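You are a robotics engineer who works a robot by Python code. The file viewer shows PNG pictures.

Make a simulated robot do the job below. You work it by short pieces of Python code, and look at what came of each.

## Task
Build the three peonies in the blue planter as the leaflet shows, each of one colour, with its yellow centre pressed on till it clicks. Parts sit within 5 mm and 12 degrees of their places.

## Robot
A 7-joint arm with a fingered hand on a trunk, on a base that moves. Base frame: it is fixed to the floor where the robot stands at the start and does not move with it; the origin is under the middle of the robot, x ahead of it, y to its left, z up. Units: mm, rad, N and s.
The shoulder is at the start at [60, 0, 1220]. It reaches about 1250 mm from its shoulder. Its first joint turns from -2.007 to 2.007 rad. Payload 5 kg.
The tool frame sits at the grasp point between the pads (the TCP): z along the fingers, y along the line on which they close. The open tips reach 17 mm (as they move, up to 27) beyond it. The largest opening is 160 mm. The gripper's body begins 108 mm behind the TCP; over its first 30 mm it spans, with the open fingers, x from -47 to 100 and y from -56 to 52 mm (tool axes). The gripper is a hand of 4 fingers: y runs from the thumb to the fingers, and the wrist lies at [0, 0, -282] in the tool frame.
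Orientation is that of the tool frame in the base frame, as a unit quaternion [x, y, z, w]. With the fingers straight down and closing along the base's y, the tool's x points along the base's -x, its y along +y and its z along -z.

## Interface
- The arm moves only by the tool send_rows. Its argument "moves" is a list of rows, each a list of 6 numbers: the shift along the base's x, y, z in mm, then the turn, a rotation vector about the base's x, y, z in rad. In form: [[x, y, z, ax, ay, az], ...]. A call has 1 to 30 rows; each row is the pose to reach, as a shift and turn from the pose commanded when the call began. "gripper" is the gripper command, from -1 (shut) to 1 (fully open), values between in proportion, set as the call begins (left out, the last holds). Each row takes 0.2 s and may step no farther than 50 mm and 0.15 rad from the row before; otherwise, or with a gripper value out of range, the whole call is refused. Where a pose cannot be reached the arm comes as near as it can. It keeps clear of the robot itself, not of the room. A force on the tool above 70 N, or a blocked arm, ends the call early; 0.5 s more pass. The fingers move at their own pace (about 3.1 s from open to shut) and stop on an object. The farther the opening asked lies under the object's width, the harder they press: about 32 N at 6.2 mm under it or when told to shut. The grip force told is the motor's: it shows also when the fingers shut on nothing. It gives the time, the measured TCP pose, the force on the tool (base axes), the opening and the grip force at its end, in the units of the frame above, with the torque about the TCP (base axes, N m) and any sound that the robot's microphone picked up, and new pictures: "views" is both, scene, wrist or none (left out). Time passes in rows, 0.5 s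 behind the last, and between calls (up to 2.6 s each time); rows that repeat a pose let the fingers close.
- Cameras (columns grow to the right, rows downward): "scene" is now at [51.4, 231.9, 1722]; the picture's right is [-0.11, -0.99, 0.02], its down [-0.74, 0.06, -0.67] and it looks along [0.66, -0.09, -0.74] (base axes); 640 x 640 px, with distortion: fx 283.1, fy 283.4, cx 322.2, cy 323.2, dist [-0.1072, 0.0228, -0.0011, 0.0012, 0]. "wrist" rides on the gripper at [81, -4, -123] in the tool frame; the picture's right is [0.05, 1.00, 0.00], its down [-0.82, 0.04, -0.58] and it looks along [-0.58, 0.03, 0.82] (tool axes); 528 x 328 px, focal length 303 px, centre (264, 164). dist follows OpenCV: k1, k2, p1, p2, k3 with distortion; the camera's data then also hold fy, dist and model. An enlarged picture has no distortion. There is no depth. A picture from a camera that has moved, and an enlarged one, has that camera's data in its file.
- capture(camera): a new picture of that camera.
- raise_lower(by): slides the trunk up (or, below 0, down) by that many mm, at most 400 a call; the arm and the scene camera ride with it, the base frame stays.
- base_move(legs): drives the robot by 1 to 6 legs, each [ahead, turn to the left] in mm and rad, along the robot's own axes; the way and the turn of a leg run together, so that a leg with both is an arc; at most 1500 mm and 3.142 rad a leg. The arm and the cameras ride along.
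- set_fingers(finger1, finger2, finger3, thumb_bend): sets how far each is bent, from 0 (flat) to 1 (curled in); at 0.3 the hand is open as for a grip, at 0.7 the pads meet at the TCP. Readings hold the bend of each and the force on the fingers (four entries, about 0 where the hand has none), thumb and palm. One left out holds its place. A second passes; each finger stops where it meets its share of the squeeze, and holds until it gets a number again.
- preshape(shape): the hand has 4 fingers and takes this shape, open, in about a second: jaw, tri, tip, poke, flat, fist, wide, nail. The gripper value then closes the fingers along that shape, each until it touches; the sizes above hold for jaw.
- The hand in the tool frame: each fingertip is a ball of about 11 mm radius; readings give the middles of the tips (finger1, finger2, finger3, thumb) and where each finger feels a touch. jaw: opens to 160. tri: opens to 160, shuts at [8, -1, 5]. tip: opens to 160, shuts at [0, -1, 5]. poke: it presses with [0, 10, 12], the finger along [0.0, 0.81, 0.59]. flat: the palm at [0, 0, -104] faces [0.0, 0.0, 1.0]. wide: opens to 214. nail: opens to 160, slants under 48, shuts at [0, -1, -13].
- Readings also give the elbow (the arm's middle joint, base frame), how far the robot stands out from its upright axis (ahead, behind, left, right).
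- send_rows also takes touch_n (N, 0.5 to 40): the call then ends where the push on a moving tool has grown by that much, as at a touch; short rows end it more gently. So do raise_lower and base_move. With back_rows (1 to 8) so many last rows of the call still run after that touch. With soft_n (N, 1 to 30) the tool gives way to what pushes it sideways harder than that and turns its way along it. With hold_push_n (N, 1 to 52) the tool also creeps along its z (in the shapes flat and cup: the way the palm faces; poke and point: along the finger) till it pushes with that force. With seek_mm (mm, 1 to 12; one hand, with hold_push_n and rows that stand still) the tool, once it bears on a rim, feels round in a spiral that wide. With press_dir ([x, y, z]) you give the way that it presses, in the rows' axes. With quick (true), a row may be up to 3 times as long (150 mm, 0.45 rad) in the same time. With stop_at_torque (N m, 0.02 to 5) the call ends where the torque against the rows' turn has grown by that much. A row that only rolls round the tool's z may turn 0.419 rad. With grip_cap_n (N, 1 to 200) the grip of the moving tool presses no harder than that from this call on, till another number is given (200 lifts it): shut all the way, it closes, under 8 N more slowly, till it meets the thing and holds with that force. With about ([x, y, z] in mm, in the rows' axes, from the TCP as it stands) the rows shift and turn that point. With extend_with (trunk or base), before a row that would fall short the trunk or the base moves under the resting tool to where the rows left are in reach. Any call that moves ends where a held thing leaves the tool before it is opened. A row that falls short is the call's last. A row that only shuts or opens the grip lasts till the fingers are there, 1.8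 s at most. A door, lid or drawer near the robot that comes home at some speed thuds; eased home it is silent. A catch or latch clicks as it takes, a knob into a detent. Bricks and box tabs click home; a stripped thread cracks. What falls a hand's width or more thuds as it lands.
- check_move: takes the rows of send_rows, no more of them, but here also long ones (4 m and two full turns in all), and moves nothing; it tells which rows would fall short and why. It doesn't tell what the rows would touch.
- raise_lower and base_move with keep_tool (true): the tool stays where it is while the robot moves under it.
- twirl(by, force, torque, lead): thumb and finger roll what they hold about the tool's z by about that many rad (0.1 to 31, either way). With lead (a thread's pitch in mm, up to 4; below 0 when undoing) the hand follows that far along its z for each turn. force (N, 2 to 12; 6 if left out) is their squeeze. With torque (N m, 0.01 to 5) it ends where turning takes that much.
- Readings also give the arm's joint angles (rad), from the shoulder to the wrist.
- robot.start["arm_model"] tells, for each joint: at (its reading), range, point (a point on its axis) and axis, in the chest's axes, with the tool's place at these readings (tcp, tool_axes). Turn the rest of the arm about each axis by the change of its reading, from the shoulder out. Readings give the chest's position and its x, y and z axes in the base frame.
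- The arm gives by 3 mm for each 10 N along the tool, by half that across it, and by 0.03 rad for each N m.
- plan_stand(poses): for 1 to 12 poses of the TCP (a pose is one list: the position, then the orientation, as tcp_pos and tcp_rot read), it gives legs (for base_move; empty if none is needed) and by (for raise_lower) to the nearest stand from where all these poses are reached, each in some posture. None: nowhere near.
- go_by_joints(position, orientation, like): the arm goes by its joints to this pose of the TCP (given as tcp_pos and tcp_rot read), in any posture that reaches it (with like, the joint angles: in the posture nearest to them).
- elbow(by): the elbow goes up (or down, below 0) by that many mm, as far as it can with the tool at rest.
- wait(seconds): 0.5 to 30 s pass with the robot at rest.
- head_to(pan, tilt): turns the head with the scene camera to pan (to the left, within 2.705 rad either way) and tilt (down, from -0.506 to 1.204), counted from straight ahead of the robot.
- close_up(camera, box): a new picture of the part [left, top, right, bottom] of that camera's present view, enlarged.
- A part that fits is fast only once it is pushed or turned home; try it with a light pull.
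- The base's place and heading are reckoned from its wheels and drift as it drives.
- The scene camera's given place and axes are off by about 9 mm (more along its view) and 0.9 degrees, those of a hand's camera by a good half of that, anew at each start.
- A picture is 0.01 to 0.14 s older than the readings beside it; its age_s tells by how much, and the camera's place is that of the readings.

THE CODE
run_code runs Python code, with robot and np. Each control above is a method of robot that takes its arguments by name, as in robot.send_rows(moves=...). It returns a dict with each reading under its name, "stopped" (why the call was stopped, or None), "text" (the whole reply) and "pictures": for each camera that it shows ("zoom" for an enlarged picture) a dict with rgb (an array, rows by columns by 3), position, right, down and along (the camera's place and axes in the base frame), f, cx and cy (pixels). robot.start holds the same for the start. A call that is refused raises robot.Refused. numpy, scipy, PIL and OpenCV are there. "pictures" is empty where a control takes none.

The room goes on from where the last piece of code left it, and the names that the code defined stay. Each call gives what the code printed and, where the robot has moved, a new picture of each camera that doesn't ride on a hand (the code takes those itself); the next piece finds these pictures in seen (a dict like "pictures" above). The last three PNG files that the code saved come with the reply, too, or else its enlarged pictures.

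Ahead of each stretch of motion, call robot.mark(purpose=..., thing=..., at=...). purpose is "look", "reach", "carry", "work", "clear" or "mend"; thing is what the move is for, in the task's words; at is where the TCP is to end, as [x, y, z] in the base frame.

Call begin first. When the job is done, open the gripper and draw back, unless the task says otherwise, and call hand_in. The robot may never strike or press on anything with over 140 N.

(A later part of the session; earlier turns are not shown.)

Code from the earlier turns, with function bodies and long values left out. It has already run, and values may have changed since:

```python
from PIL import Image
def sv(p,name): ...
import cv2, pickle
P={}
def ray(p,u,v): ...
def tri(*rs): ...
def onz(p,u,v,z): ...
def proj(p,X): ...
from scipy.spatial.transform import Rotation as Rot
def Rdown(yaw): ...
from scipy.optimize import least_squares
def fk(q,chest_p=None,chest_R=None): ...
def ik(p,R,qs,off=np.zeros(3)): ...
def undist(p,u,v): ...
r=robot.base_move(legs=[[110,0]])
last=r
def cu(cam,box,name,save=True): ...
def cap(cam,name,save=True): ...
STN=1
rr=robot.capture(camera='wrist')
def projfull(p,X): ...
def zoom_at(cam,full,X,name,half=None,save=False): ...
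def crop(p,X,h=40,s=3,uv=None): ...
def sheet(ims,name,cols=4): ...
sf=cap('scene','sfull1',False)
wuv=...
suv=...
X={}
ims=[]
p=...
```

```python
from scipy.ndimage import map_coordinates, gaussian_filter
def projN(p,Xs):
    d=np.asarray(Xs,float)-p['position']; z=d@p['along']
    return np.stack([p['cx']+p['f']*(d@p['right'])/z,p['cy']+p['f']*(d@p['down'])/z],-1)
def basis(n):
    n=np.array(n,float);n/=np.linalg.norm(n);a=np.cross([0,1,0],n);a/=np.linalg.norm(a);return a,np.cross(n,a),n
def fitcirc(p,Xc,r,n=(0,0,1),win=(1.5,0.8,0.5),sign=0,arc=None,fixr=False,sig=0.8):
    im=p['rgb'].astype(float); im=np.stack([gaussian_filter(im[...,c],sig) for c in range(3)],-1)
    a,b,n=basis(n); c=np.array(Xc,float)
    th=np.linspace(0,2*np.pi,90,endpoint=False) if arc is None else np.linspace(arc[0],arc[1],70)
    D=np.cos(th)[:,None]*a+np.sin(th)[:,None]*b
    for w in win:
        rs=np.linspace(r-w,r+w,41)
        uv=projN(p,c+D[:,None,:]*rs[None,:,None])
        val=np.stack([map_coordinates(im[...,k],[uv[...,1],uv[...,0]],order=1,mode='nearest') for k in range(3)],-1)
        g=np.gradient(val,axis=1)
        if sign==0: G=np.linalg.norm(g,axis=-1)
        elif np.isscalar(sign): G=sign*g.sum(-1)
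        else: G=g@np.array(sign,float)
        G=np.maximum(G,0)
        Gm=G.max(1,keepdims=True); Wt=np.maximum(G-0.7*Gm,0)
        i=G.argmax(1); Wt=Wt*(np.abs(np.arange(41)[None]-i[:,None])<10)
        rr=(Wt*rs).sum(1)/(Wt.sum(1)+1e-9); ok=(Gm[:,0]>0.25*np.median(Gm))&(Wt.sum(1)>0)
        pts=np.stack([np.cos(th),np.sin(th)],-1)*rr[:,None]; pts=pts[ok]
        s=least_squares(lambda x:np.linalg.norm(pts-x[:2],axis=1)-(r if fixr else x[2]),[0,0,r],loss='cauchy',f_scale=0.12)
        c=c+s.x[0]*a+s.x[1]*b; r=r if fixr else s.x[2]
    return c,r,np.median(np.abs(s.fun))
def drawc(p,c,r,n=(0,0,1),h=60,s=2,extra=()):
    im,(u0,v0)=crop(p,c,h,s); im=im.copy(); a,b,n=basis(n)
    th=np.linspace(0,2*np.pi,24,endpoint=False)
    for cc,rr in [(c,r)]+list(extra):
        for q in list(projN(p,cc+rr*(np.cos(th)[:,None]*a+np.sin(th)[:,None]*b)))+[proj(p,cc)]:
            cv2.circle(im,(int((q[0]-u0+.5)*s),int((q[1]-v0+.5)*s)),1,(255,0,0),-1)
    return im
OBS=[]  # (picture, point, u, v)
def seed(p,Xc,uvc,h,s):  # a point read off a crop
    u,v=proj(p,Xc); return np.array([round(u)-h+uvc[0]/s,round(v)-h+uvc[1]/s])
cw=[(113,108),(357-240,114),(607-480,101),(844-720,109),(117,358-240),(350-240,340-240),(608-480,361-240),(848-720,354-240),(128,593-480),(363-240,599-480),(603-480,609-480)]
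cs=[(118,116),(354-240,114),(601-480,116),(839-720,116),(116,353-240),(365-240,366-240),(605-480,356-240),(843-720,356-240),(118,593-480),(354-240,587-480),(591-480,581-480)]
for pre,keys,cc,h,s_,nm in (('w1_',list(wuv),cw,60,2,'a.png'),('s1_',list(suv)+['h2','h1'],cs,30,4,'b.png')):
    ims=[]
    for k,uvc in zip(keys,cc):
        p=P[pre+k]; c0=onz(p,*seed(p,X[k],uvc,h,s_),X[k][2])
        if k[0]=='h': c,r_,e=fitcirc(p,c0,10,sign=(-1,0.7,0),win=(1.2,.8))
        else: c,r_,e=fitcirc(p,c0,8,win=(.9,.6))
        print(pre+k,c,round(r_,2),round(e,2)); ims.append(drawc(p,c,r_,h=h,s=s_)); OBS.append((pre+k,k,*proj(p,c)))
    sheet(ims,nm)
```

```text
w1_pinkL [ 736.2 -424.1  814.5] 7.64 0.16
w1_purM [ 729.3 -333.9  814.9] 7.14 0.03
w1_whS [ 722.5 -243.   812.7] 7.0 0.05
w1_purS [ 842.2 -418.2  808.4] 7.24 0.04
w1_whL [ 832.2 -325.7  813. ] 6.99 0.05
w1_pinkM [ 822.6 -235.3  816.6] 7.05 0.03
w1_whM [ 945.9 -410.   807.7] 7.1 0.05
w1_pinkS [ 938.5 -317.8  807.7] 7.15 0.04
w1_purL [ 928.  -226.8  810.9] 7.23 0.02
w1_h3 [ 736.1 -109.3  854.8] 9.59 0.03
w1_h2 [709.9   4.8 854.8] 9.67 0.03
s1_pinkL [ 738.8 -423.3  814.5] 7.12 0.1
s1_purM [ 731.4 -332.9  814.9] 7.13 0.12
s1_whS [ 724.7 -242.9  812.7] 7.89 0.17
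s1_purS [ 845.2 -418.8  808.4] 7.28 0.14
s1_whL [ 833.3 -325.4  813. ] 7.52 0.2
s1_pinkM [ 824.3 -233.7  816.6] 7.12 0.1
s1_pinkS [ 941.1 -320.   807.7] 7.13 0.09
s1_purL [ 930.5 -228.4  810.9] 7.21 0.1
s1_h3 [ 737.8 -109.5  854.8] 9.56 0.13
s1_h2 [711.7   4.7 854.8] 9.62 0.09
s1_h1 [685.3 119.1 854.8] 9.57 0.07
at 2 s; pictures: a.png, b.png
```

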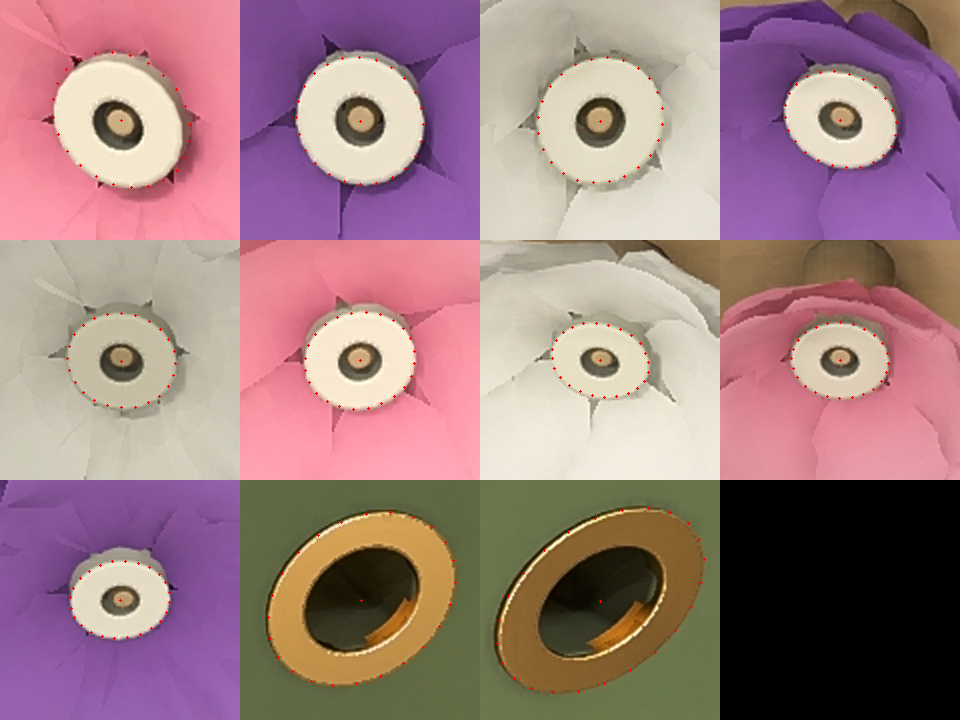

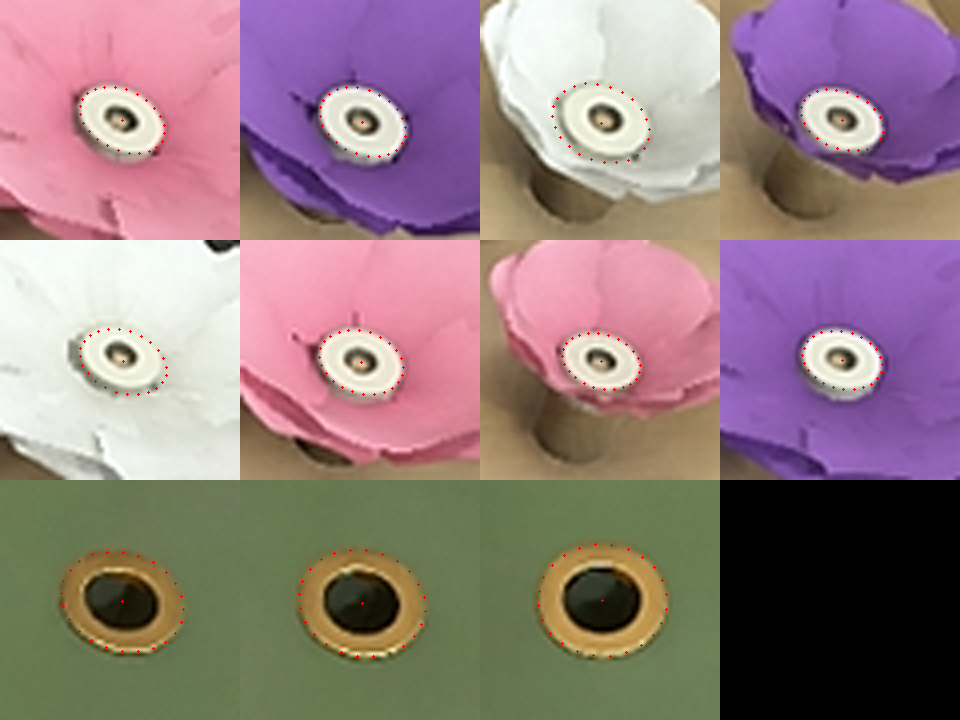

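```python
OBS=[]
for pre,keys,cc,h,s_ in (('w1_',list(wuv),cw,60,2),('s1_',list(suv)+['h2','h1'],cs,30,4)):
    for k,uvc in zip(keys,cc):
        p=P[pre+k]; c0=onz(p,*seed(p,X[k],uvc,h,s_),X[k][2])
        if k[0]=='h': c,r_,e=fitcirc(p,c0,9.6,sign=(-1,0.7,0),win=(1.2,.8))
        else: c,r_,e=fitcirc(p,c0,2.7,win=(.9,.7),sign=1)
        OBS.append((pre+k,k,*proj(p,c)))
        if k in('pinkL','whL'): print(pre,k,c,r_,e)
from scipy.spatial.transform import Slerp
def camR(p): return np.stack([p['right'],p['down'],p['along']],1)
def orth(M): return Rot.from_matrix(M).as_matrix()
LOG=[]
def upd(r,quiet=False):
    global last
    last=r; LOG.append({k:v for k,v in r.items() if k!='pictures'})
    if not quiet:
        extra=[l for l in r['text'].split('\n') if not any(l.startswith(s) for s in('clock','tcp_','contact_force:','wrist_torque','gripper_','shape','bend','finger forces','fingertips','joint angles','elbow','trunk','robot x','stands','chest','head pan'))]
        print('t',r['clock'],'p',r['tcp_pos'],'yaw/tilt',yawtilt(),'F',r['contact_force'],'w',r['gripper_width'],'gf',r['gripper_force'],'stop',r['stopped'],extra)
    return r
def curR(): return Rot.from_quat(last['tcp_rot'])
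def yawtilt():
    R=curR().as_matrix(); return np.round(np.degrees([np.arctan2(-R[1,0],-R[0,0]),R[0,2],R[1,2]]),1).tolist()
def Rd(deg): return Rdown(np.radians(deg))
def path(pts,R1=None,vmax=45,wmax=0.13,rad=40,rot_span=(0,1),ease=True,R0=None):
    p0=np.array(last['tcp_pos'],float); R0=R0 or curR()
    W=[p0]+[np.array(p,float) for p in pts]
    Q=[W[0]]
    for i in range(1,len(W)-1):
        a,b,c=W[i-1],W[i],W[i+1]; l1=np.linalg.norm(b-a); l2=np.linalg.norm(c-b)
        rd=rad[i-1] if hasattr(rad,'__len__') else rad
        d1=min(rd,l1*(1 if i==1 else .5)); d2=min(rd,l2*(1 if i==len(W)-2 else .5))
        s=b+(a-b)/max(l1,1e-6)*d1; e=b+(c-b)/max(l2,1e-6)*d2
        for t in np.linspace(0,1,12): Q.append((1-t)**2*s+2*t*(1-t)*b+t*t*e)
    Q.append(W[-1]); Q=np.array(Q); S=np.r_[0,np.cumsum(np.linalg.norm(np.diff(Q,axis=0),axis=1))]; L=S[-1]
    rv=np.zeros(3) if R1 is None else (R1*R0.inv()).as_rotvec()
    for n in range(1,61):
        t=np.arange(n+1)/n
        if ease and n>2:
            k=min(2.5,n/2); tt=np.arange(n)+.5; v=np.minimum(1,np.minimum(tt,n-tt)/k); u=np.r_[0,np.cumsum(v)]/v.sum()
        else: u=t
        pos=np.stack([np.interp(u*L,S,Q[:,j]) for j in range(3)],1)-p0
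        f=np.clip((u-rot_span[0])/(rot_span[1]-rot_span[0]),0,1)
        if np.linalg.norm(np.diff(pos,axis=0),axis=1).max()<=vmax and np.diff(f).max()*np.linalg.norm(rv)<=wmax: break
    return np.c_[pos,f[:,None]*rv][1:]
def gv(w): return float(np.clip(2*w/160-1,-1,1))
def send(rows,w=None,quiet=False,**kw):
    if w is not None: kw['gripper']=gv(w)
    return upd(robot.send_rows(moves=np.round(np.asarray(rows,float),4).tolist(),**kw),quiet)
def go(pts,R1=None,w=None,vmax=45,wmax=0.13,rad=40,rot_span=(0,1),ease=True,**kw):
    rows=path(pts,R1,vmax,wmax,rad,rot_span,ease); assert len(rows)<=30,len(rows)
    return send(rows,w,**kw)
p=P['s10']; 
for uv in [(162,245),(291,221),(417,201)]: print('sock',onz(p,*uv,825))
b=onz(p,417,201,825); print(tri(ray(p,387,39),(b,np.array([0,0,1.]))))
rows=path([(b[0],b[1],1050)],Rd(-82)); print(len(rows)); print(robot.check_move(moves=rows.tolist())['text'])
```

```text
w1_ pinkL [ 736.8 -424.6  814.5] 2.7961828878418005 0.02141719771875361
w1_ whL [ 832.5 -325.7  813. ] 2.8174098291570586 0.025265381449403268
s1_ pinkL [ 738.9 -423.   814.5] 2.8011233118345826 0.15270364359465693
s1_ whL [ 834.8 -325.4  813. ] 2.8078016582526355 0.18331037912807235
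sock [846.7 483.1 825. ]
sock [858.5 395.4 825. ]
sock [867.2 307.4 825. ]
(array([867.3, 306.6, 992.6]), [np.float64(0.7841661359061465), np.float64(0.7841661359063185)])
17
every row is in reach
fingertips at the last pose, as now bent (base frame): [[950.0, 351.0, 1044.0], [954.0, 321.0, 1044.0], [959.0, 291.0, 1044.0], [774.0, 295.0, 1047.0]]
at 2 s; pictures: scene
```

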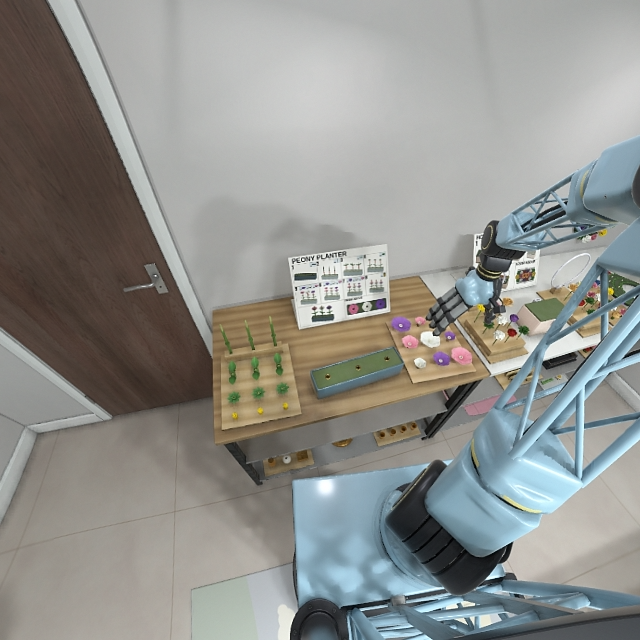

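```python
X.update({'tip1':np.array([846.7,483,992.6]),'tip2':np.array([858.5,395,992.6]),'tip3':np.array([867.3,306.6,992.6])})
for i,uv in enumerate([(170,362),(304,337),(435,313)]): X['lf%d'%(i+1)]=onz(P['s10'],*uv,820)
for i,uv in enumerate([(175,500),(317,472),(455,444)]): X['cx%d'%(i+1)]=onz(P['s10'],*uv,820)
for i,uv in enumerate([(177,603),(326,572),(470,542)]): X['cp%d'%(i+1)]=onz(P['s10'],*uv,825)
for k in ['lf1','lf2','lf3','cx1','cx2','cx3','cp1','cp2','cp3']: zoom_at('scene',sf,X[k],'s1_'+k)
for i in (1,2,3): zoom_at('scene',sf,X['tip%d'%i]-[0,0,80],'s1_st%d'%i)
cu('wrist',[302,210,390,265],'w1_leaflet',False)
for k in ['pinkL','purM','whS','purS','whL','pinkM','whM','pinkS','purL']: zoom_at('wrist',P['w10'],X[k]+[0,0,8],'w1b_'+k,half=48)
robot.mark(purpose='reach',thing='stem',at=[867,307,1040])
upd(robot.preshape(shape='tip'))
print(last['fingertips'])
go([(867,307,1040)],Rd(-82),w=40)
print(last['fingertips'],last['bend'],last['joint angles'])
STN=2
cap('wrist','w20')
```

```text
t 2.8 p [681.0, -290.8, 1102.7] yaw/tilt [0.0, 0.1, -0.2] F [-1.3, 0.1, -0.5] w 159.9 gf 0.2 stop None []
[[30.2, 121.6, -11.8], [-0.6, 90.2, 5.9], [-30.4, 121.9, -12.7], [0.1, -92.9, 3.3]]
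t 7.4 p [867.0, 307.7, 1039.8] yaw/tilt [-82.0, 0.1, 0.1] F [-0.1, 0.1, 0.6] w 40.5 gf 0.0 stop None ["joints allow a turn about the tool's z of: [3.316, -4.014]"]
[[30.2, 121.6, -11.8], [-0.2, 29.8, 5.9], [-30.4, 121.9, -12.7], [0.6, -33.4, 3.8]] [0.03, 0.6, 0.03, 0.6] [-0.293, 0.696, 0.194, 1.543, -0.166, 0.906, 0.407]
at 7 s; pictures: scene, w20.png
```

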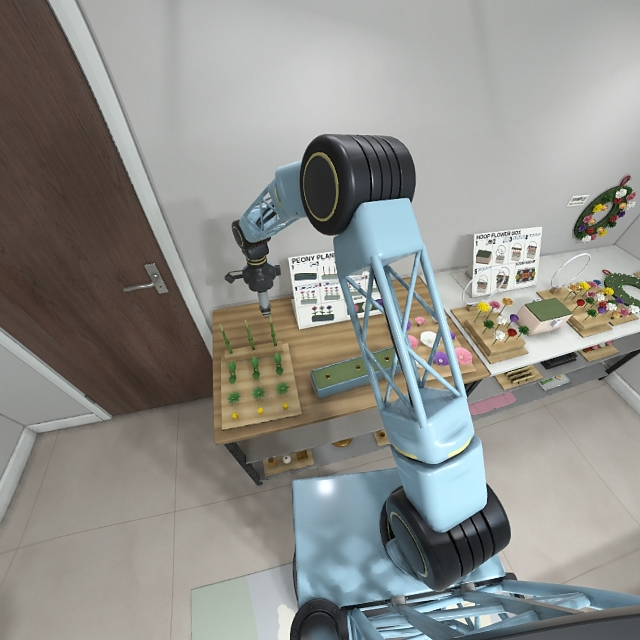

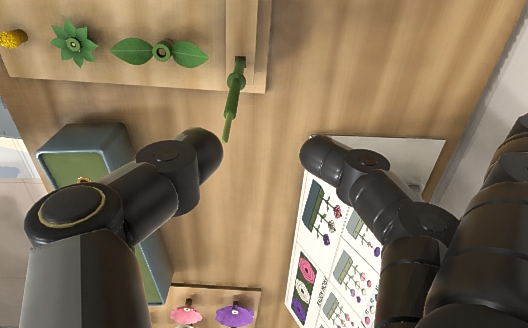

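```python
sf2=cap('scene','sfull2',False)
print(sf['position'],sf2['position'])
a=cu('wrist',[160,45,320,145],'w21')
b=cu('scene',[235,275,305,355],'s21')
print(tri(ray(P['s10'],387,39),ray(P['w20'],225.5,141)))
print(tri(ray(P['s10'],417,201),ray(P['w20'],240,62)))
print(tri(ray(P['s10'],435,313),ray(P['w20'],162,51)))
print(tri(ray(P['s10'],455,444),ray(P['w20'],73,45)))
```

```text
[ 165.4  193.1 1723.8] [ 165.2  194.2 1723.3]
(array([ 845.4,  300.2, 1018.1]), [np.float64(2.6547738462083488), np.float64(2.6547738462083394)])
(array([842.7, 298.4, 860.9]), [np.float64(5.422931541695132), np.float64(5.422931541695067)])
(array([762.6, 288.3, 841.8]), [np.float64(5.252874007315501), np.float64(5.252874007315588)])
(array([669.5, 275.5, 833.9]), [np.float64(6.488189726536813), np.float64(6.488189726536775)])
at 7 s; pictures: w21.png, s21.png
```

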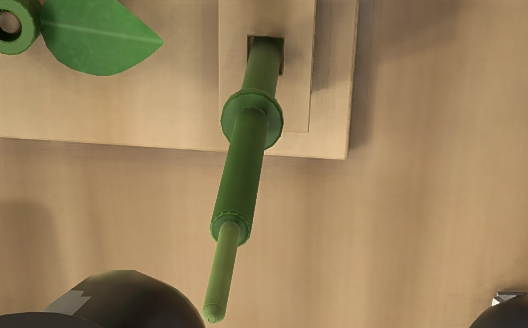

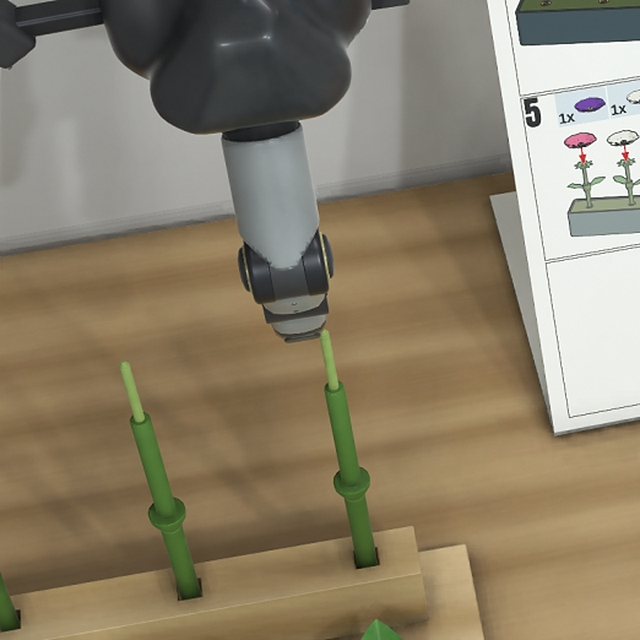

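```python
a=cu('wrist',[165,115,365,215],'w22')
ims=[]
w2uv={'lf3':(162,51),'cx3':(73,45),'cp3':(8,40),'whS':(188,311),'pinkM':(188,311),'purL':(234,312),'tip3':(226,135),'h1':(84,181)}
for k,uv in w2uv.items():
    u=np.clip(uv[0],44,528-44);v=np.clip(uv[1],27.3,328-27.3)
    p=cu('wrist',[u-44,v-27.3,u+44,v+27.3],'w2_'+k,False)
    if k!='whS': ims.append(p['rgb'])
p=cu('wrist',[236-44,77-27.3,236+44,77+27.3],'w2_col3',False);ims.append(p['rgb'])
sheet(ims,'a.png',2)
```

```text
at 7 s; pictures: w22.png, a.png
```

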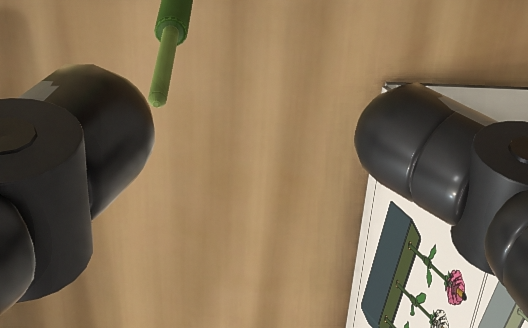

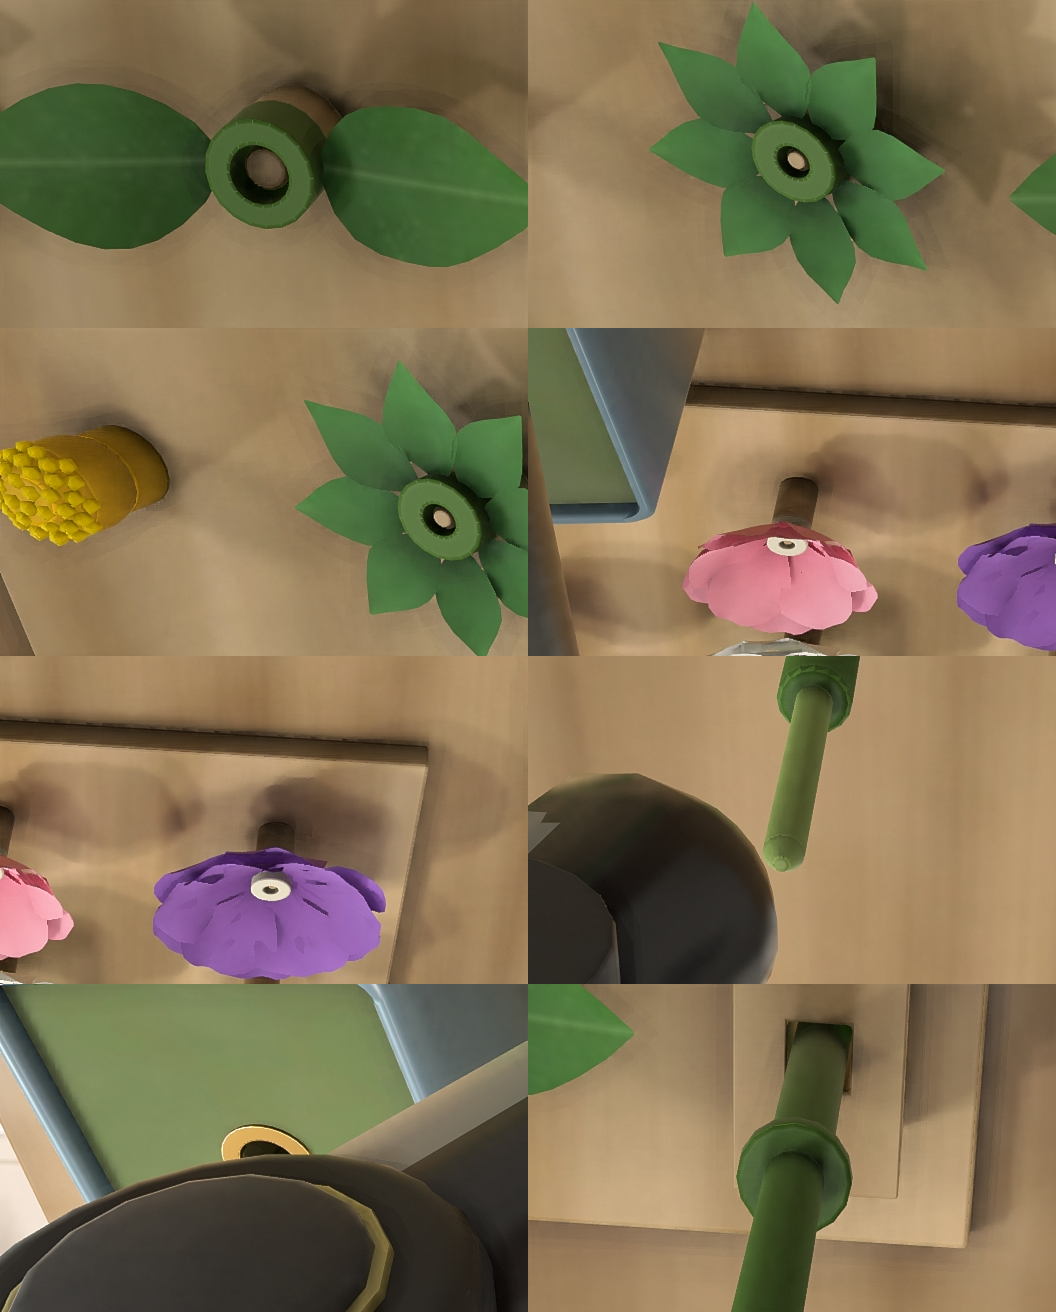

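```python
def grid(p,uv,h=30,s=6,step=10):
    im,(u0,v0)=crop(p,None,h,s,uv); im=im.copy()
    for u in range((u0//step+1)*step,u0+2*h,step):
        x=int((u-u0+.5)*s); cv2.line(im,(x,0),(x,6),(255,255,0),1); cv2.putText(im,str(u),(x-10,16),0,.33,(255,255,255),1)
    for v in range((v0//step+1)*step,v0+2*h,step):
        y=int((v-v0+.5)*s); cv2.line(im,(0,y),(6,y),(255,255,0),1); cv2.putText(im,str(v),(8,y+4),0,.33,(255,255,255),1)
    for u in range((u0//step+1)*step,u0+2*h,step):
        for v in range((v0//step+1)*step,v0+2*h,step):
            im[int((v-v0+.5)*s),int((u-u0+.5)*s)]=(255,0,0)
    return im
def addc(pic,key,uv,z,r,**kw):
    p=P[pic]; c0=onz(p,*uv,z) if uv is not None else z
    c,r_,e=fitcirc(p,c0,r,**kw); 
    global OBS
    OBS=[o for o in OBS if not(o[0]==pic and o[1]==key)]
    OBS.append((pic,key,*proj(p,c))); print(pic,key,c,round(r_,2),round(e,3))
    d=np.linalg.norm(c-p['position']); h=int(max(20,1.6*r_*p['f']/d))
    return cv2.resize(drawc(p,c,r_,h=h,s=max(1,240//(2*h)+1)),(240,240))
def addp(pic,key,uv):
    global OBS
    OBS=[o for o in OBS if not(o[0]==pic and o[1]==key)]; OBS.append((pic,key,float(uv[0]),float(uv[1])))
ims=[]
ims.append(addc('w2_lf3','lf3',(260,173),830,5.3,sign=1))
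ims.append(addc('w2_cx3','cx3',(266,161),830,2.8,sign=1,win=(.8,.5)))
ims.append(addc('w2_pinkM','pinkM',(259,217),813,2.8,sign=1,win=(.9,.7)))
ims.append(addc('w2_purL','purL',(270,233),813,2.8,sign=1,win=(.9,.7)))
ims.append(addc('w2_h1','h1',(265,168),855,9.6,sign=(-1,.7,0),arc=(0.2,2.6),fixr=True,win=(3,1.5,.8)))
ims.append(addc('w2_col3','col3',(266,192),915,8.5,sign=0,win=(1.,.6)))
for i in (1,2,3):
    ims.append(addc('s1_lf%d'%i,'lf%d'%i,None,X['lf%d'%i],5.3,sign=1,win=(1.5,1)))
    ims.append(addc('s1_cx%d'%i,'cx%d'%i,None,X['cx%d'%i],2.8,sign=1,win=(1.2,.8)))
sheet(ims,'a.png',4)
p=P['s1_st3'];b=np.array([867.3,307,0])
sheet([grid(p,proj(p,b+[0,0,z])) for z in (992,953,885,825)]+[grid(P['s1_cp3'],proj(P['s1_cp3'],X['cp3'])),grid(P['s1_purL'],proj(P['s1_purL'],[973,-175,792]))],'b.png',3)
```

```text
w2_lf3 lf3 [760.5 277.5 830. ] 5.17 0.033
w2_cx3 cx3 [669.5 268.3 830. ] 2.71 0.019
w2_pinkM pinkM [ 809.2 -262.6  813. ] 2.79 0.053
w2_purL purL [ 911.6 -254.3  813. ] 2.74 0.055
w2_h1 h1 [669.2  98.4 855. ] 9.6 0.033
w2_col3 col3 [845.7 293.2 915. ] 8.16 0.119
s1_lf1 lf1 [754.7 469.7 820. ] 5.36 0.071
s1_cx1 cx1 [653.6 455.2 820. ] 2.93 0.094
s1_lf2 lf2 [765.4 383.  820. ] 5.38 0.105
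s1_cx2 cx2 [664.1 369.  820. ] 2.96 0.104
s1_lf3 lf3 [775.8 296.  820. ] 5.33 0.092
s1_cx3 cx3 [674.9 283.2 820. ] 2.97 0.069
at 7 s; pictures: a.png, b.png
```

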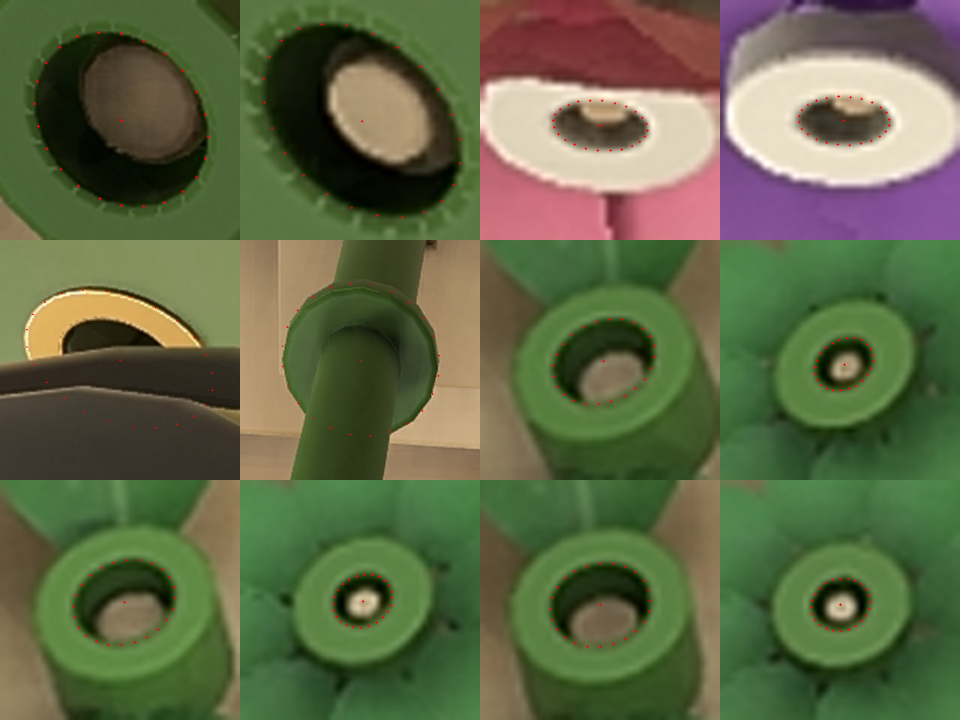

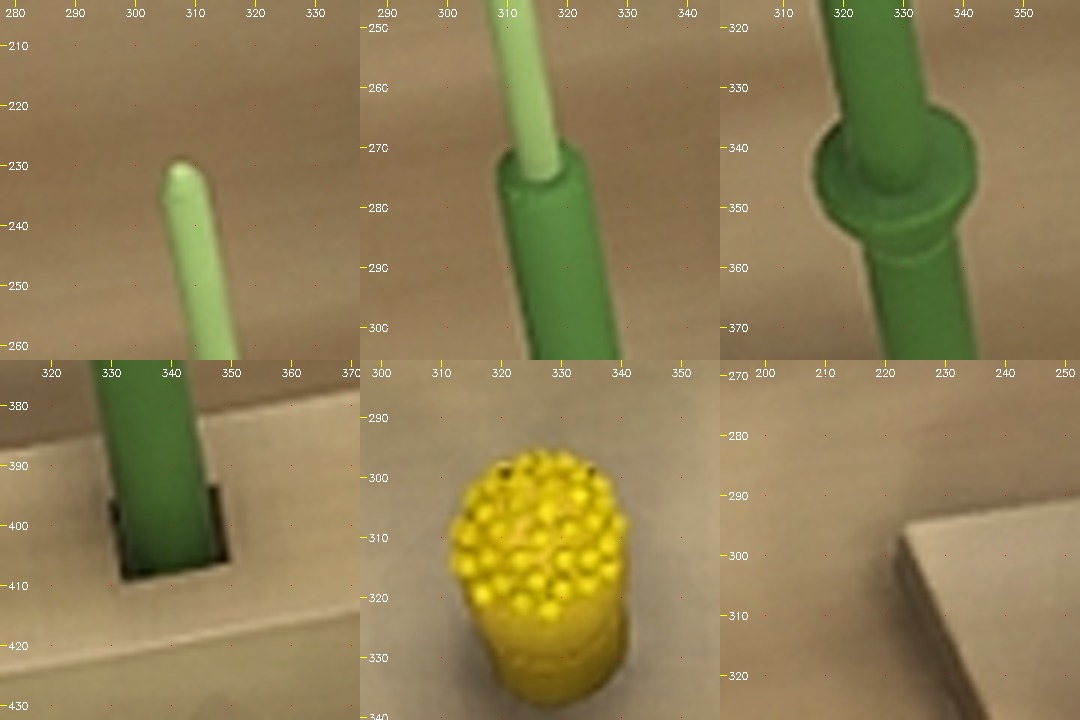

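```python
addp('s1_st3','tip3',(307.6,230.6)); addp('w2_tip3','tip3',(254.5,206))
addp('s1_st3','sh3',(315.3,272.8)); addp('w2_tip3','sh3',(287,38))
addp('s1_st3','col3',(328.6,342.2))
addp('s1_purL','tc',(223,295)); addp('w2_purL','tc',(428,91))
addp('s1_st3','k3a',(331.7,409.3)); addp('s1_st3','k3b',(347.8,392.7))
addp('w2_col3','k3a',(785-528,1019-984)); addp('w2_col3','k3b',(851-528,1094-984))
X['sh3']=np.array([850,300,975.]);X['col3']=np.array([850,300,905.]);X['tc']=np.array([970,-175,800.]);X['k3a']=np.array([845,305,850.]);X['k3b']=np.array([855,295,850.])
# nominal camera in tool frame from resting samples
for nm in ('w10','w20'):
    p=P[nm];Rt=Rot.from_quat(p['rot']).as_matrix()
    print(np.round(Rt.T@(p['position']-p['tcp']),2),np.round(Rt.T@camR(p),4).T.tolist())
p=robot.start['pictures']; 
p=P['w0'];Rt=Rot.from_quat(robot.start['tcp_rot']).as_matrix();print(np.round(Rt.T@(p['position']-robot.start['tcp_pos']),2),np.round(Rt.T@camR(p),4).T.tolist())
# silhouettes of the finger balls
def silh(p,uv,rpx,a0,a1):
    im=gaussian_filter(p['rgb'].astype(float).sum(-1),1); out=[]
    for t in np.radians(np.linspace(a0,a1,25)):
        rs=np.linspace(rpx-10,rpx+10,81); u=uv[0]+rs*np.cos(t); v=uv[1]+rs*np.sin(t)
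        g=np.gradient(map_coordinates(im,[v,u],order=1)); i=g.argmax(); out.append((u[i],v[i]))
    return np.array(out)
S1=silh(P['w22'],(410,138),55,120,265); S2=silh(P['w22'],(96,122),57,-95,35)
im=P['w22']['rgb'].copy()
for q in np.r_[S1,S2]: cv2.circle(im,(int(round(q[0])),int(round(q[1]))),1,(255,0,0),-1)
Image.fromarray(cv2.resize(im,None,fx=2,fy=2)).save('a.png')
def sphere(p,S,r=11):
    D=np.array([ray(p,*q)[1] for q in S]); 
    f=lambda c: np.linalg.norm(np.cross(D,c-p['position']),axis=1)-r
    s=least_squares(f,p['position']+D.mean(0)*150); return s.x,np.std(s.fun)
p=P['w22'];Rt=Rot.from_quat(p['rot']).as_matrix()
for S in (S1,S2):
    c,e=sphere(p,S);print(Rt.T@(c-p['tcp']),e)
```

```text
[  81.8   -4.  -122.8] [[0.0532, 0.9986, -0.0003], [-0.8157, 0.0433, -0.5768], [-0.5761, 0.031, 0.8168]]
[  80.6   -4.2 -122.6] [[0.0514, 0.9987, 0.0024], [-0.8142, 0.0433, -0.5788], [-0.5782, 0.0279, 0.8155]]
[  80.8   -6.3 -123.5] [[0.0512, 0.9987, -0.0008], [-0.8159, 0.0413, -0.5766], [-0.5758, 0.0302, 0.817]]
[-9.9 30.6 15.6] 0.20464190176712363
[  5.3 -30.   -9.9] 0.12494885080311194
at 7 s; pictures: a.png
```

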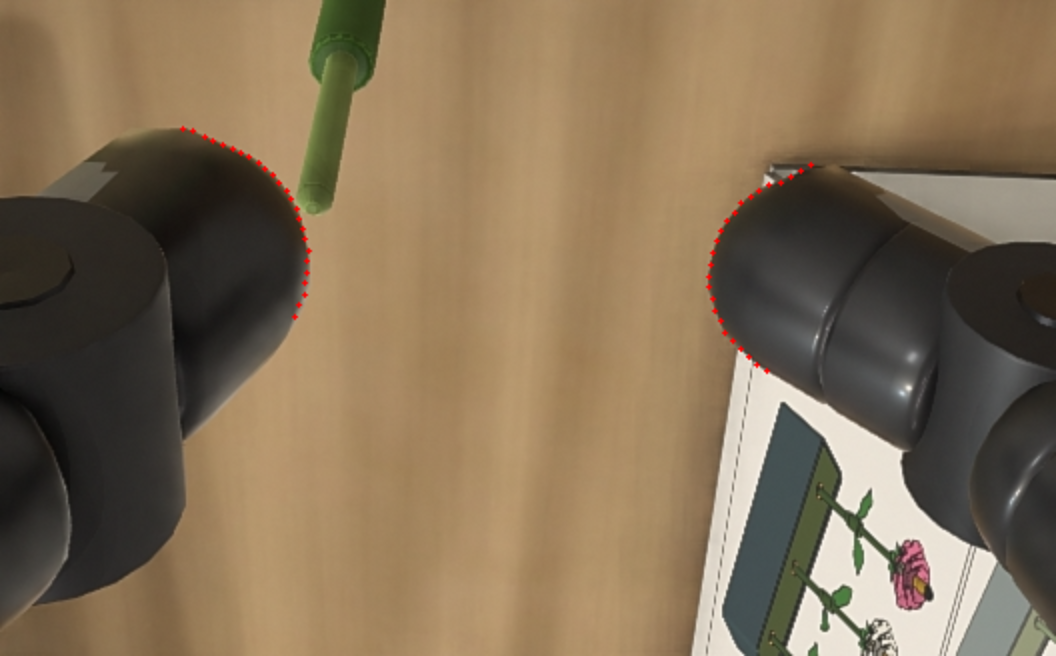

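```python
PTC=np.array([81.0,-4.1,-122.8]); RTC=orth(np.array([[0.052,0.9987,0.0006],[-0.8152,0.0428,-0.5776],[-0.5769,0.0296,0.8163]]).T)
CAL={'wrist':np.zeros(6),'scene':np.zeros(6)}; DST={}
TOOLOBS=[]  # (picture, point in tool frame, u, v, sigma mm)
p=P['w22']
for S,t,r_ in ((S1,(0,30,6),11),(S2,(0,-33.2,4),12)):
    c,e=sphere(p,S,r_); TOOLOBS.append(('w22',np.array(t,float),*proj(p,c),1.0))
def corr(p,cal=None,dst=None):
    c=(CAL if cal is None else cal)[p['cam']]; R=orth(camR(p)) if '_R' not in p else p['_R']; p['_R']=R
    pos=p['position']+R@c[:3]; R=R@Rot.from_rotvec(c[3:]).as_matrix()
    d=(DST if dst is None else dst).get((p['cam'],p['st']))
    if d is not None: pos=pos+d[:3]; R=Rot.from_rotvec(d[3:]).as_matrix()@R
    q=dict(p); q.pop('_R',None); q.update(position=pos,right=R[:,0],down=R[:,1],along=R[:,2]); return q
def C(name): return corr(P[name])
def toolpose(p):
    R=orth(camR(p))@RTC.T; return p['position']-R@PTC,R
SAMEZ=[['pinkL','purM','whS','purS','whL','pinkM','whM','pinkS','purL'],['h1','h2','h3'],['lf1','lf2','lf3'],['cx1','cx2','cx3'],['k3a','k3b']]
SIG={'tip3':.3,'sh3':.4,'col3':.5,'tc':.6,'k3a':.5,'k3b':.5}
def BA(verbose=True):
    global CAL,DST
    keys=sorted({o[1] for o in OBS}); sts=sorted({(P[o[0]]['cam'],P[o[0]]['st']) for o in OBS})
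    x0=np.r_[CAL['wrist'],CAL['scene'],np.concatenate([DST.get(s,np.zeros(6)) for s in sts]),np.concatenate([X[k] for k in keys])]
    for o in OBS: corr(P[o[0]])
    oi=np.array([keys.index(o[1]) for o in OBS]); si=np.array([sts.index((P[o[0]]['cam'],P[o[0]]['st'])) for o in OBS]); ci=np.array([int(P[o[0]]['cam']=='scene') for o in OBS])
    R0=np.array([P[o[0]]['_R'] for o in OBS]); p0=np.array([P[o[0]]['position'] for o in OBS])
    dc=np.array([[(o[2]-P[o[0]]['cx'])/P[o[0]]['f'],(o[3]-P[o[0]]['cy'])/P[o[0]]['f'],1] for o in OBS]); dc/=np.linalg.norm(dc,axis=1)[:,None]
    sg=np.array([max(SIG.get(o[1],0),.25 if P[o[0]]['cam']=='scene' else .12) for o in OBS])
    def errs(x):
        cal=x[:12].reshape(2,6); d=x[12:12+6*len(sts)].reshape(-1,6); Y=x[12+6*len(sts):].reshape(-1,3)
        pos=p0+np.einsum('nij,nj->ni',R0,cal[ci,:3])+d[si,:3]
        R=Rot.from_rotvec(d[:,3:]).as_matrix()[si]@R0@Rot.from_rotvec(cal[:,3:]).as_matrix()[ci]
        D=np.einsum('nij,nj->ni',R,dc); return np.cross(Y[oi]-pos,D),cal,d,Y
    def f(x):
        E,cal,d,Y=errs(x); r=[(E/sg[:,None]).ravel(),cal[0,:3]/3,cal[0,3:]/.006,cal[1,:3]/6,cal[1,3:]/.01,(d[:,:3]/.3).ravel(),(d[:,3:]/.001).ravel()]
        for g in SAMEZ:
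            z=np.array([Y[keys.index(k),2] for k in g if k in keys])
            if len(z)>1: r.append((z-z.mean())/.25)
        for nm,t,u,v,s_ in TOOLOBS:
            p=P[nm]; dd=np.array([(u-p['cx'])/p['f'],(v-p['cy'])/p['f'],1]); dd/=np.linalg.norm(dd)
            r.append(np.cross(t-PTC-RTC@cal[0,:3],RTC@Rot.from_rotvec(cal[0,3:]).apply(dd))/s_)
        return np.concatenate(r)
    xs=np.r_[np.tile([1,1,1,.002,.002,.002],2+len(sts)),np.ones(3*len(keys))]
    s=least_squares(f,x0,x_scale=xs,loss='soft_l1',f_scale=2,max_nfev=60)
    E,cal,d,Y=errs(s.x); CAL={'wrist':cal[0],'scene':cal[1]}; DST.update({k:d[i] for i,k in enumerate(sts)})
    for i,k in enumerate(keys): X[k]=Y[i].copy()
    cov=np.linalg.pinv(s.jac.T@s.jac); sd=np.sqrt(np.diag(cov))
    e=np.linalg.norm(E,axis=1)
    print('cost',round(s.cost,1),'rms',np.sqrt((e**2).mean()).round(2),'worst',[(OBS[i][:2],e[i].round(2)) for i in np.argsort(-e)[:4]])
    print('wrist',cal[0,:3],np.degrees(cal[0,3:]).round(2).tolist(),'sd',sd[:3],np.degrees(sd[3:6]).round(2).tolist()); print('scene',cal[1,:3],np.degrees(cal[1,3:]).round(2).tolist())
    print('stations',{k:(np.linalg.norm(d[i,:3]).round(2).item(),np.linalg.norm(d[i,3:]).round(4).item()) for i,k in enumerate(sts)})
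    if verbose:
        for i,k in enumerate(keys):
            if verbose is True or k in verbose: print(k,Y[i],sd[12+6*len(sts)+3*i:][:3])
BA()
```

```text
cost 16.6 rms 0.51 worst [(('s1_purL', 'tc'), np.float64(2.75)), (('w2_purL', 'tc'), np.float64(1.92)), (('s1_st3', 'k3b'), np.float64(0.25)), (('w2_tip3', 'sh3'), np.float64(0.23))]
wrist [ 0.  -2.4 -5.7] [0.05, 0.22, -0.1] sd [0.8 0.7 2.5] [0.1, 0.1, 0.12]
scene [ 0.5 -0.4 11. ] [-0.28, 0.47, -0.28]
stations {('scene', 1): (0.02, 0.0001), ('wrist', 1): (0.06, 0.0003), ('wrist', 2): (0.07, 0.0002)}
col3 [845.4 293.9 906. ] [0.9 1.4 1.9]
cx1 [645.5 439.3 827.4] [1.4 2.  1.6]
cx2 [656.  355.2 827.4] [1.3 1.7 1.6]
cx3 [666.8 271.2 827.4] [1.2 1.5 1.6]
h1 [674.9 111.2 866.2] [1.1 1.2 1.6]
h2 [700.8  -0.6 866.2] [1.1 1.  1.7]
h3 [ 726.9 -112.4  866.2] [1.1 0.8 1.7]
k3a [838.7 298.8 846.1] [1.  1.4 1.8]
k3b [851.7 288.4 846.1] [0.9 1.4 1.8]
lf1 [739.8 451.3 833.8] [1.3 1.9 1.7]
lf2 [750.5 367.3 833.8] [1.2 1.6 1.7]
lf3 [760.8 282.9 833.8] [1.  1.4 1.7]
pinkL [ 728.3 -420.4  827.4] [1.4 1.1 1.8]
pinkM [ 812.6 -235.1  827.4] [1.  0.7 1.8]
pinkS [ 919.4 -315.2  827.4] [1.  0.8 1.8]
purL [ 911.5 -227.2  827.3] [0.9 0.7 1.8]
purM [ 720.8 -332.   827.4] [1.3 0.9 1.8]
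purS [ 827.6 -412.   827.4] [1.3 1.  1.8]
sh3 [845.5 294.2 970.8] [0.9 1.3 1.9]
tc [ 958.8 -178.3  799.7] [1.1 1.1 2.4]
tip3 [ 845.5  293.8 1007.8] [0.8 1.3 1.9]
whL [ 820.4 -323.5  827.4] [1.1 0.8 1.8]
whM [ 926.8 -403.6  827.4] [1.2 1.  1.8]
whS [ 713.4 -243.4  827.4] [1.2 0.8 1.8]
at 7 s; pictures: none, as the robot has not moved
```

```python
OBS=[o for o in OBS if o[1]!='tc']; BA(['tip3','sh3','col3','h1','h2','h3'])
PIN=np.array([0,-1.3,5.0])
def tcp_for(Xp,R,pin=None): return np.array(Xp,float)-R.apply(PIN if pin is None else pin)
st=(X['tip3']+X['sh3']+X['col3'])/3
T=tcp_for([st[0],st[1],935],Rd(-82)); print(T)
robot.mark(purpose='reach',thing='stem',at=T.tolist())
go([T+[0,0,92],T],Rd(-82),vmax=30,rad=20)
STN=3
w=cap('wrist','w30'); sf3=cap('scene','sfull3',False)
print(toolpose(w)[0])
zoom_at('scene',sf3,st,'s30',save=True)
```

```text
cost 5.3 rms 0.09 worst [(('w2_tip3', 'sh3'), np.float64(0.25)), (('s1_st3', 'sh3'), np.float64(0.25)), (('s1_st3', 'k3b'), np.float64(0.22)), (('w2_col3', 'k3b'), np.float64(0.19))]
wrist [ 0.2 -2.4 -5.8] [0.04, 0.18, -0.15] sd [0.8 0.7 2.5] [0.1, 0.1, 0.12]
scene [ 1.5  0.8 10.2] [-0.2, 0.41, -0.28]
stations {('scene', 1): (0.02, 0.0001), ('wrist', 1): (0.03, 0.0001), ('wrist', 2): (0.04, 0.0001)}
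col3 [845.3 293.9 906.2] [0.9 1.3 1.9]
h1 [674.7 111.  866.3] [1.1 1.2 1.6]
h2 [700.8  -0.8 866.3] [1.1 1.  1.6]
h3 [ 726.8 -112.5  866.3] [1.1 0.8 1.7]
sh3 [845.5 294.2 970.8] [0.9 1.3 1.9]
tip3 [ 845.6  293.8 1007.8] [0.8 1.3 1.9]
[846.8 294.2 940. ]
t 9.4 p [845.8, 291.4, 940.4] yaw/tilt [-82.1, -0.2, -0.0] F [0.4, -0.1, 0.1] w 40.5 gf 0.0 stop None ["joints allow a turn about the tool's z of: [3.491, -4.014]"]
[845.7 291.1 940. ]
at 9 s; pictures: scene, w30.png, s30.png
```

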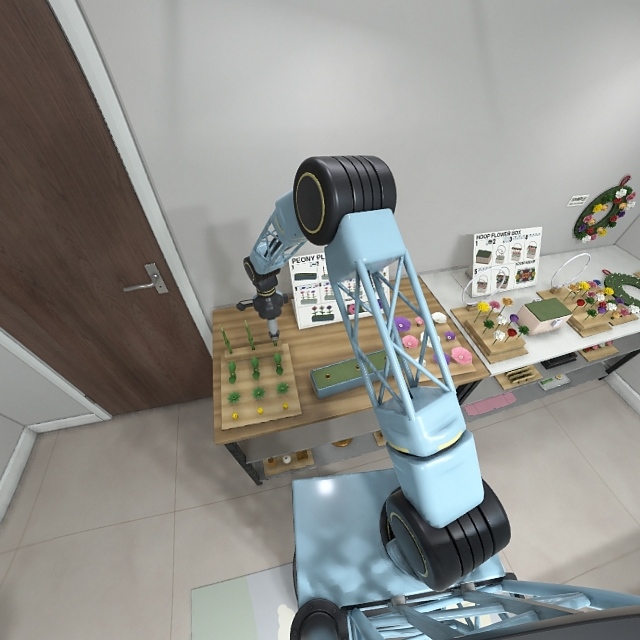

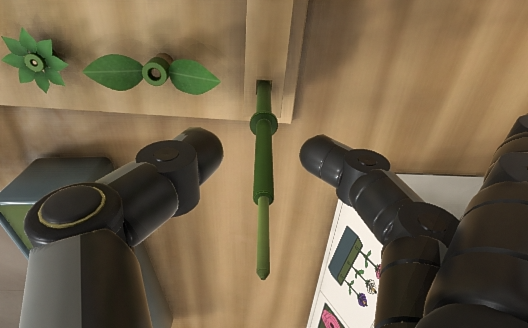

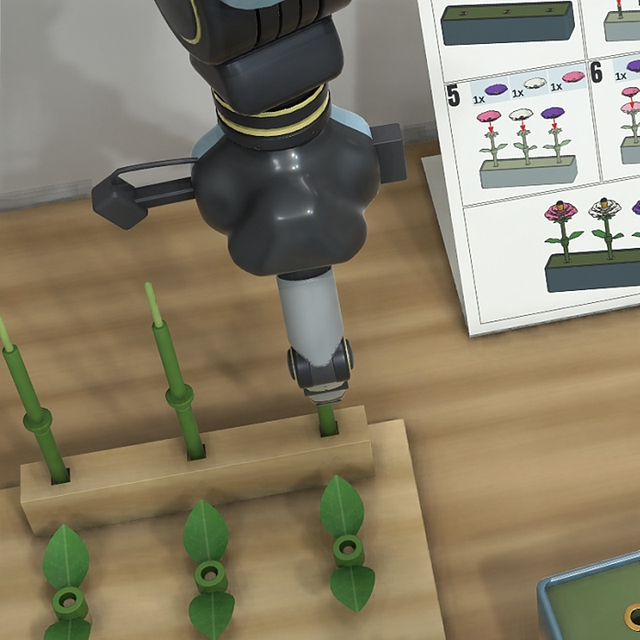

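```python
W3=corr(w)
ims=[]
for k in ['tip3','sh3','col3','lf3','cx3']:
    p=zoom_at('wrist',W3,X[k],'w3_'+k); 
for k in ['tip3','sh3','col3']:
    p=C('w3_'+k); print(k,proj(p,X[k])); ims.append(grid(p,proj(p,X[k]),h=90,s=2,step=20))
p=zoom_at('wrist',W3,(X['k3a']+X['k3b'])/2,'w3_k3'); p=C('w3_k3'); print(proj(p,X['k3a']),proj(p,X['k3b'])); ims.append(grid(p,proj(p,(X['k3a']+X['k3b'])/2),h=90,s=2,step=20))
def addk(pic,key,r,**kw):
    # fit a ring near a known point, in the corrected camera
    global OBS
    p=corr(P[pic]); c,r_,e=fitcirc(p,X[key],r,**kw)
    OBS=[o for o in OBS if not(o[0]==pic and o[1]==key)]; OBS.append((pic,key,*proj(p,c))); print(pic,key,'shift',(c-X[key])[:2],'r',round(r_,2),'e',round(e,3))
    d=np.linalg.norm(c-p['position']); h=int(max(20,1.6*r_*p['f']/d))
    return cv2.resize(drawc(p,c,r_,h=h,s=max(1,240//(2*h)+1)),(240,240))
ims.append(addk('w3_lf3','lf3',5.2,sign=1,win=(2,1,.5))); ims.append(addk('w3_cx3','cx3',2.8,sign=1,win=(2,1,.5)))
sheet(ims,'a.png',3)
```

```text
tip3 [264.2 163.8]
sh3 [264.1 163.9]
col3 [264.2 164. ]
[220.5 114.3] [305.7 212.3]
w3_lf3 lf3 shift [ 0.6 -1.2] r 5.17 e 0.02
w3_cx3 cx3 shift [ 0.5 -1.3] r 2.76 e 0.015
at 9 s; pictures: a.png
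```

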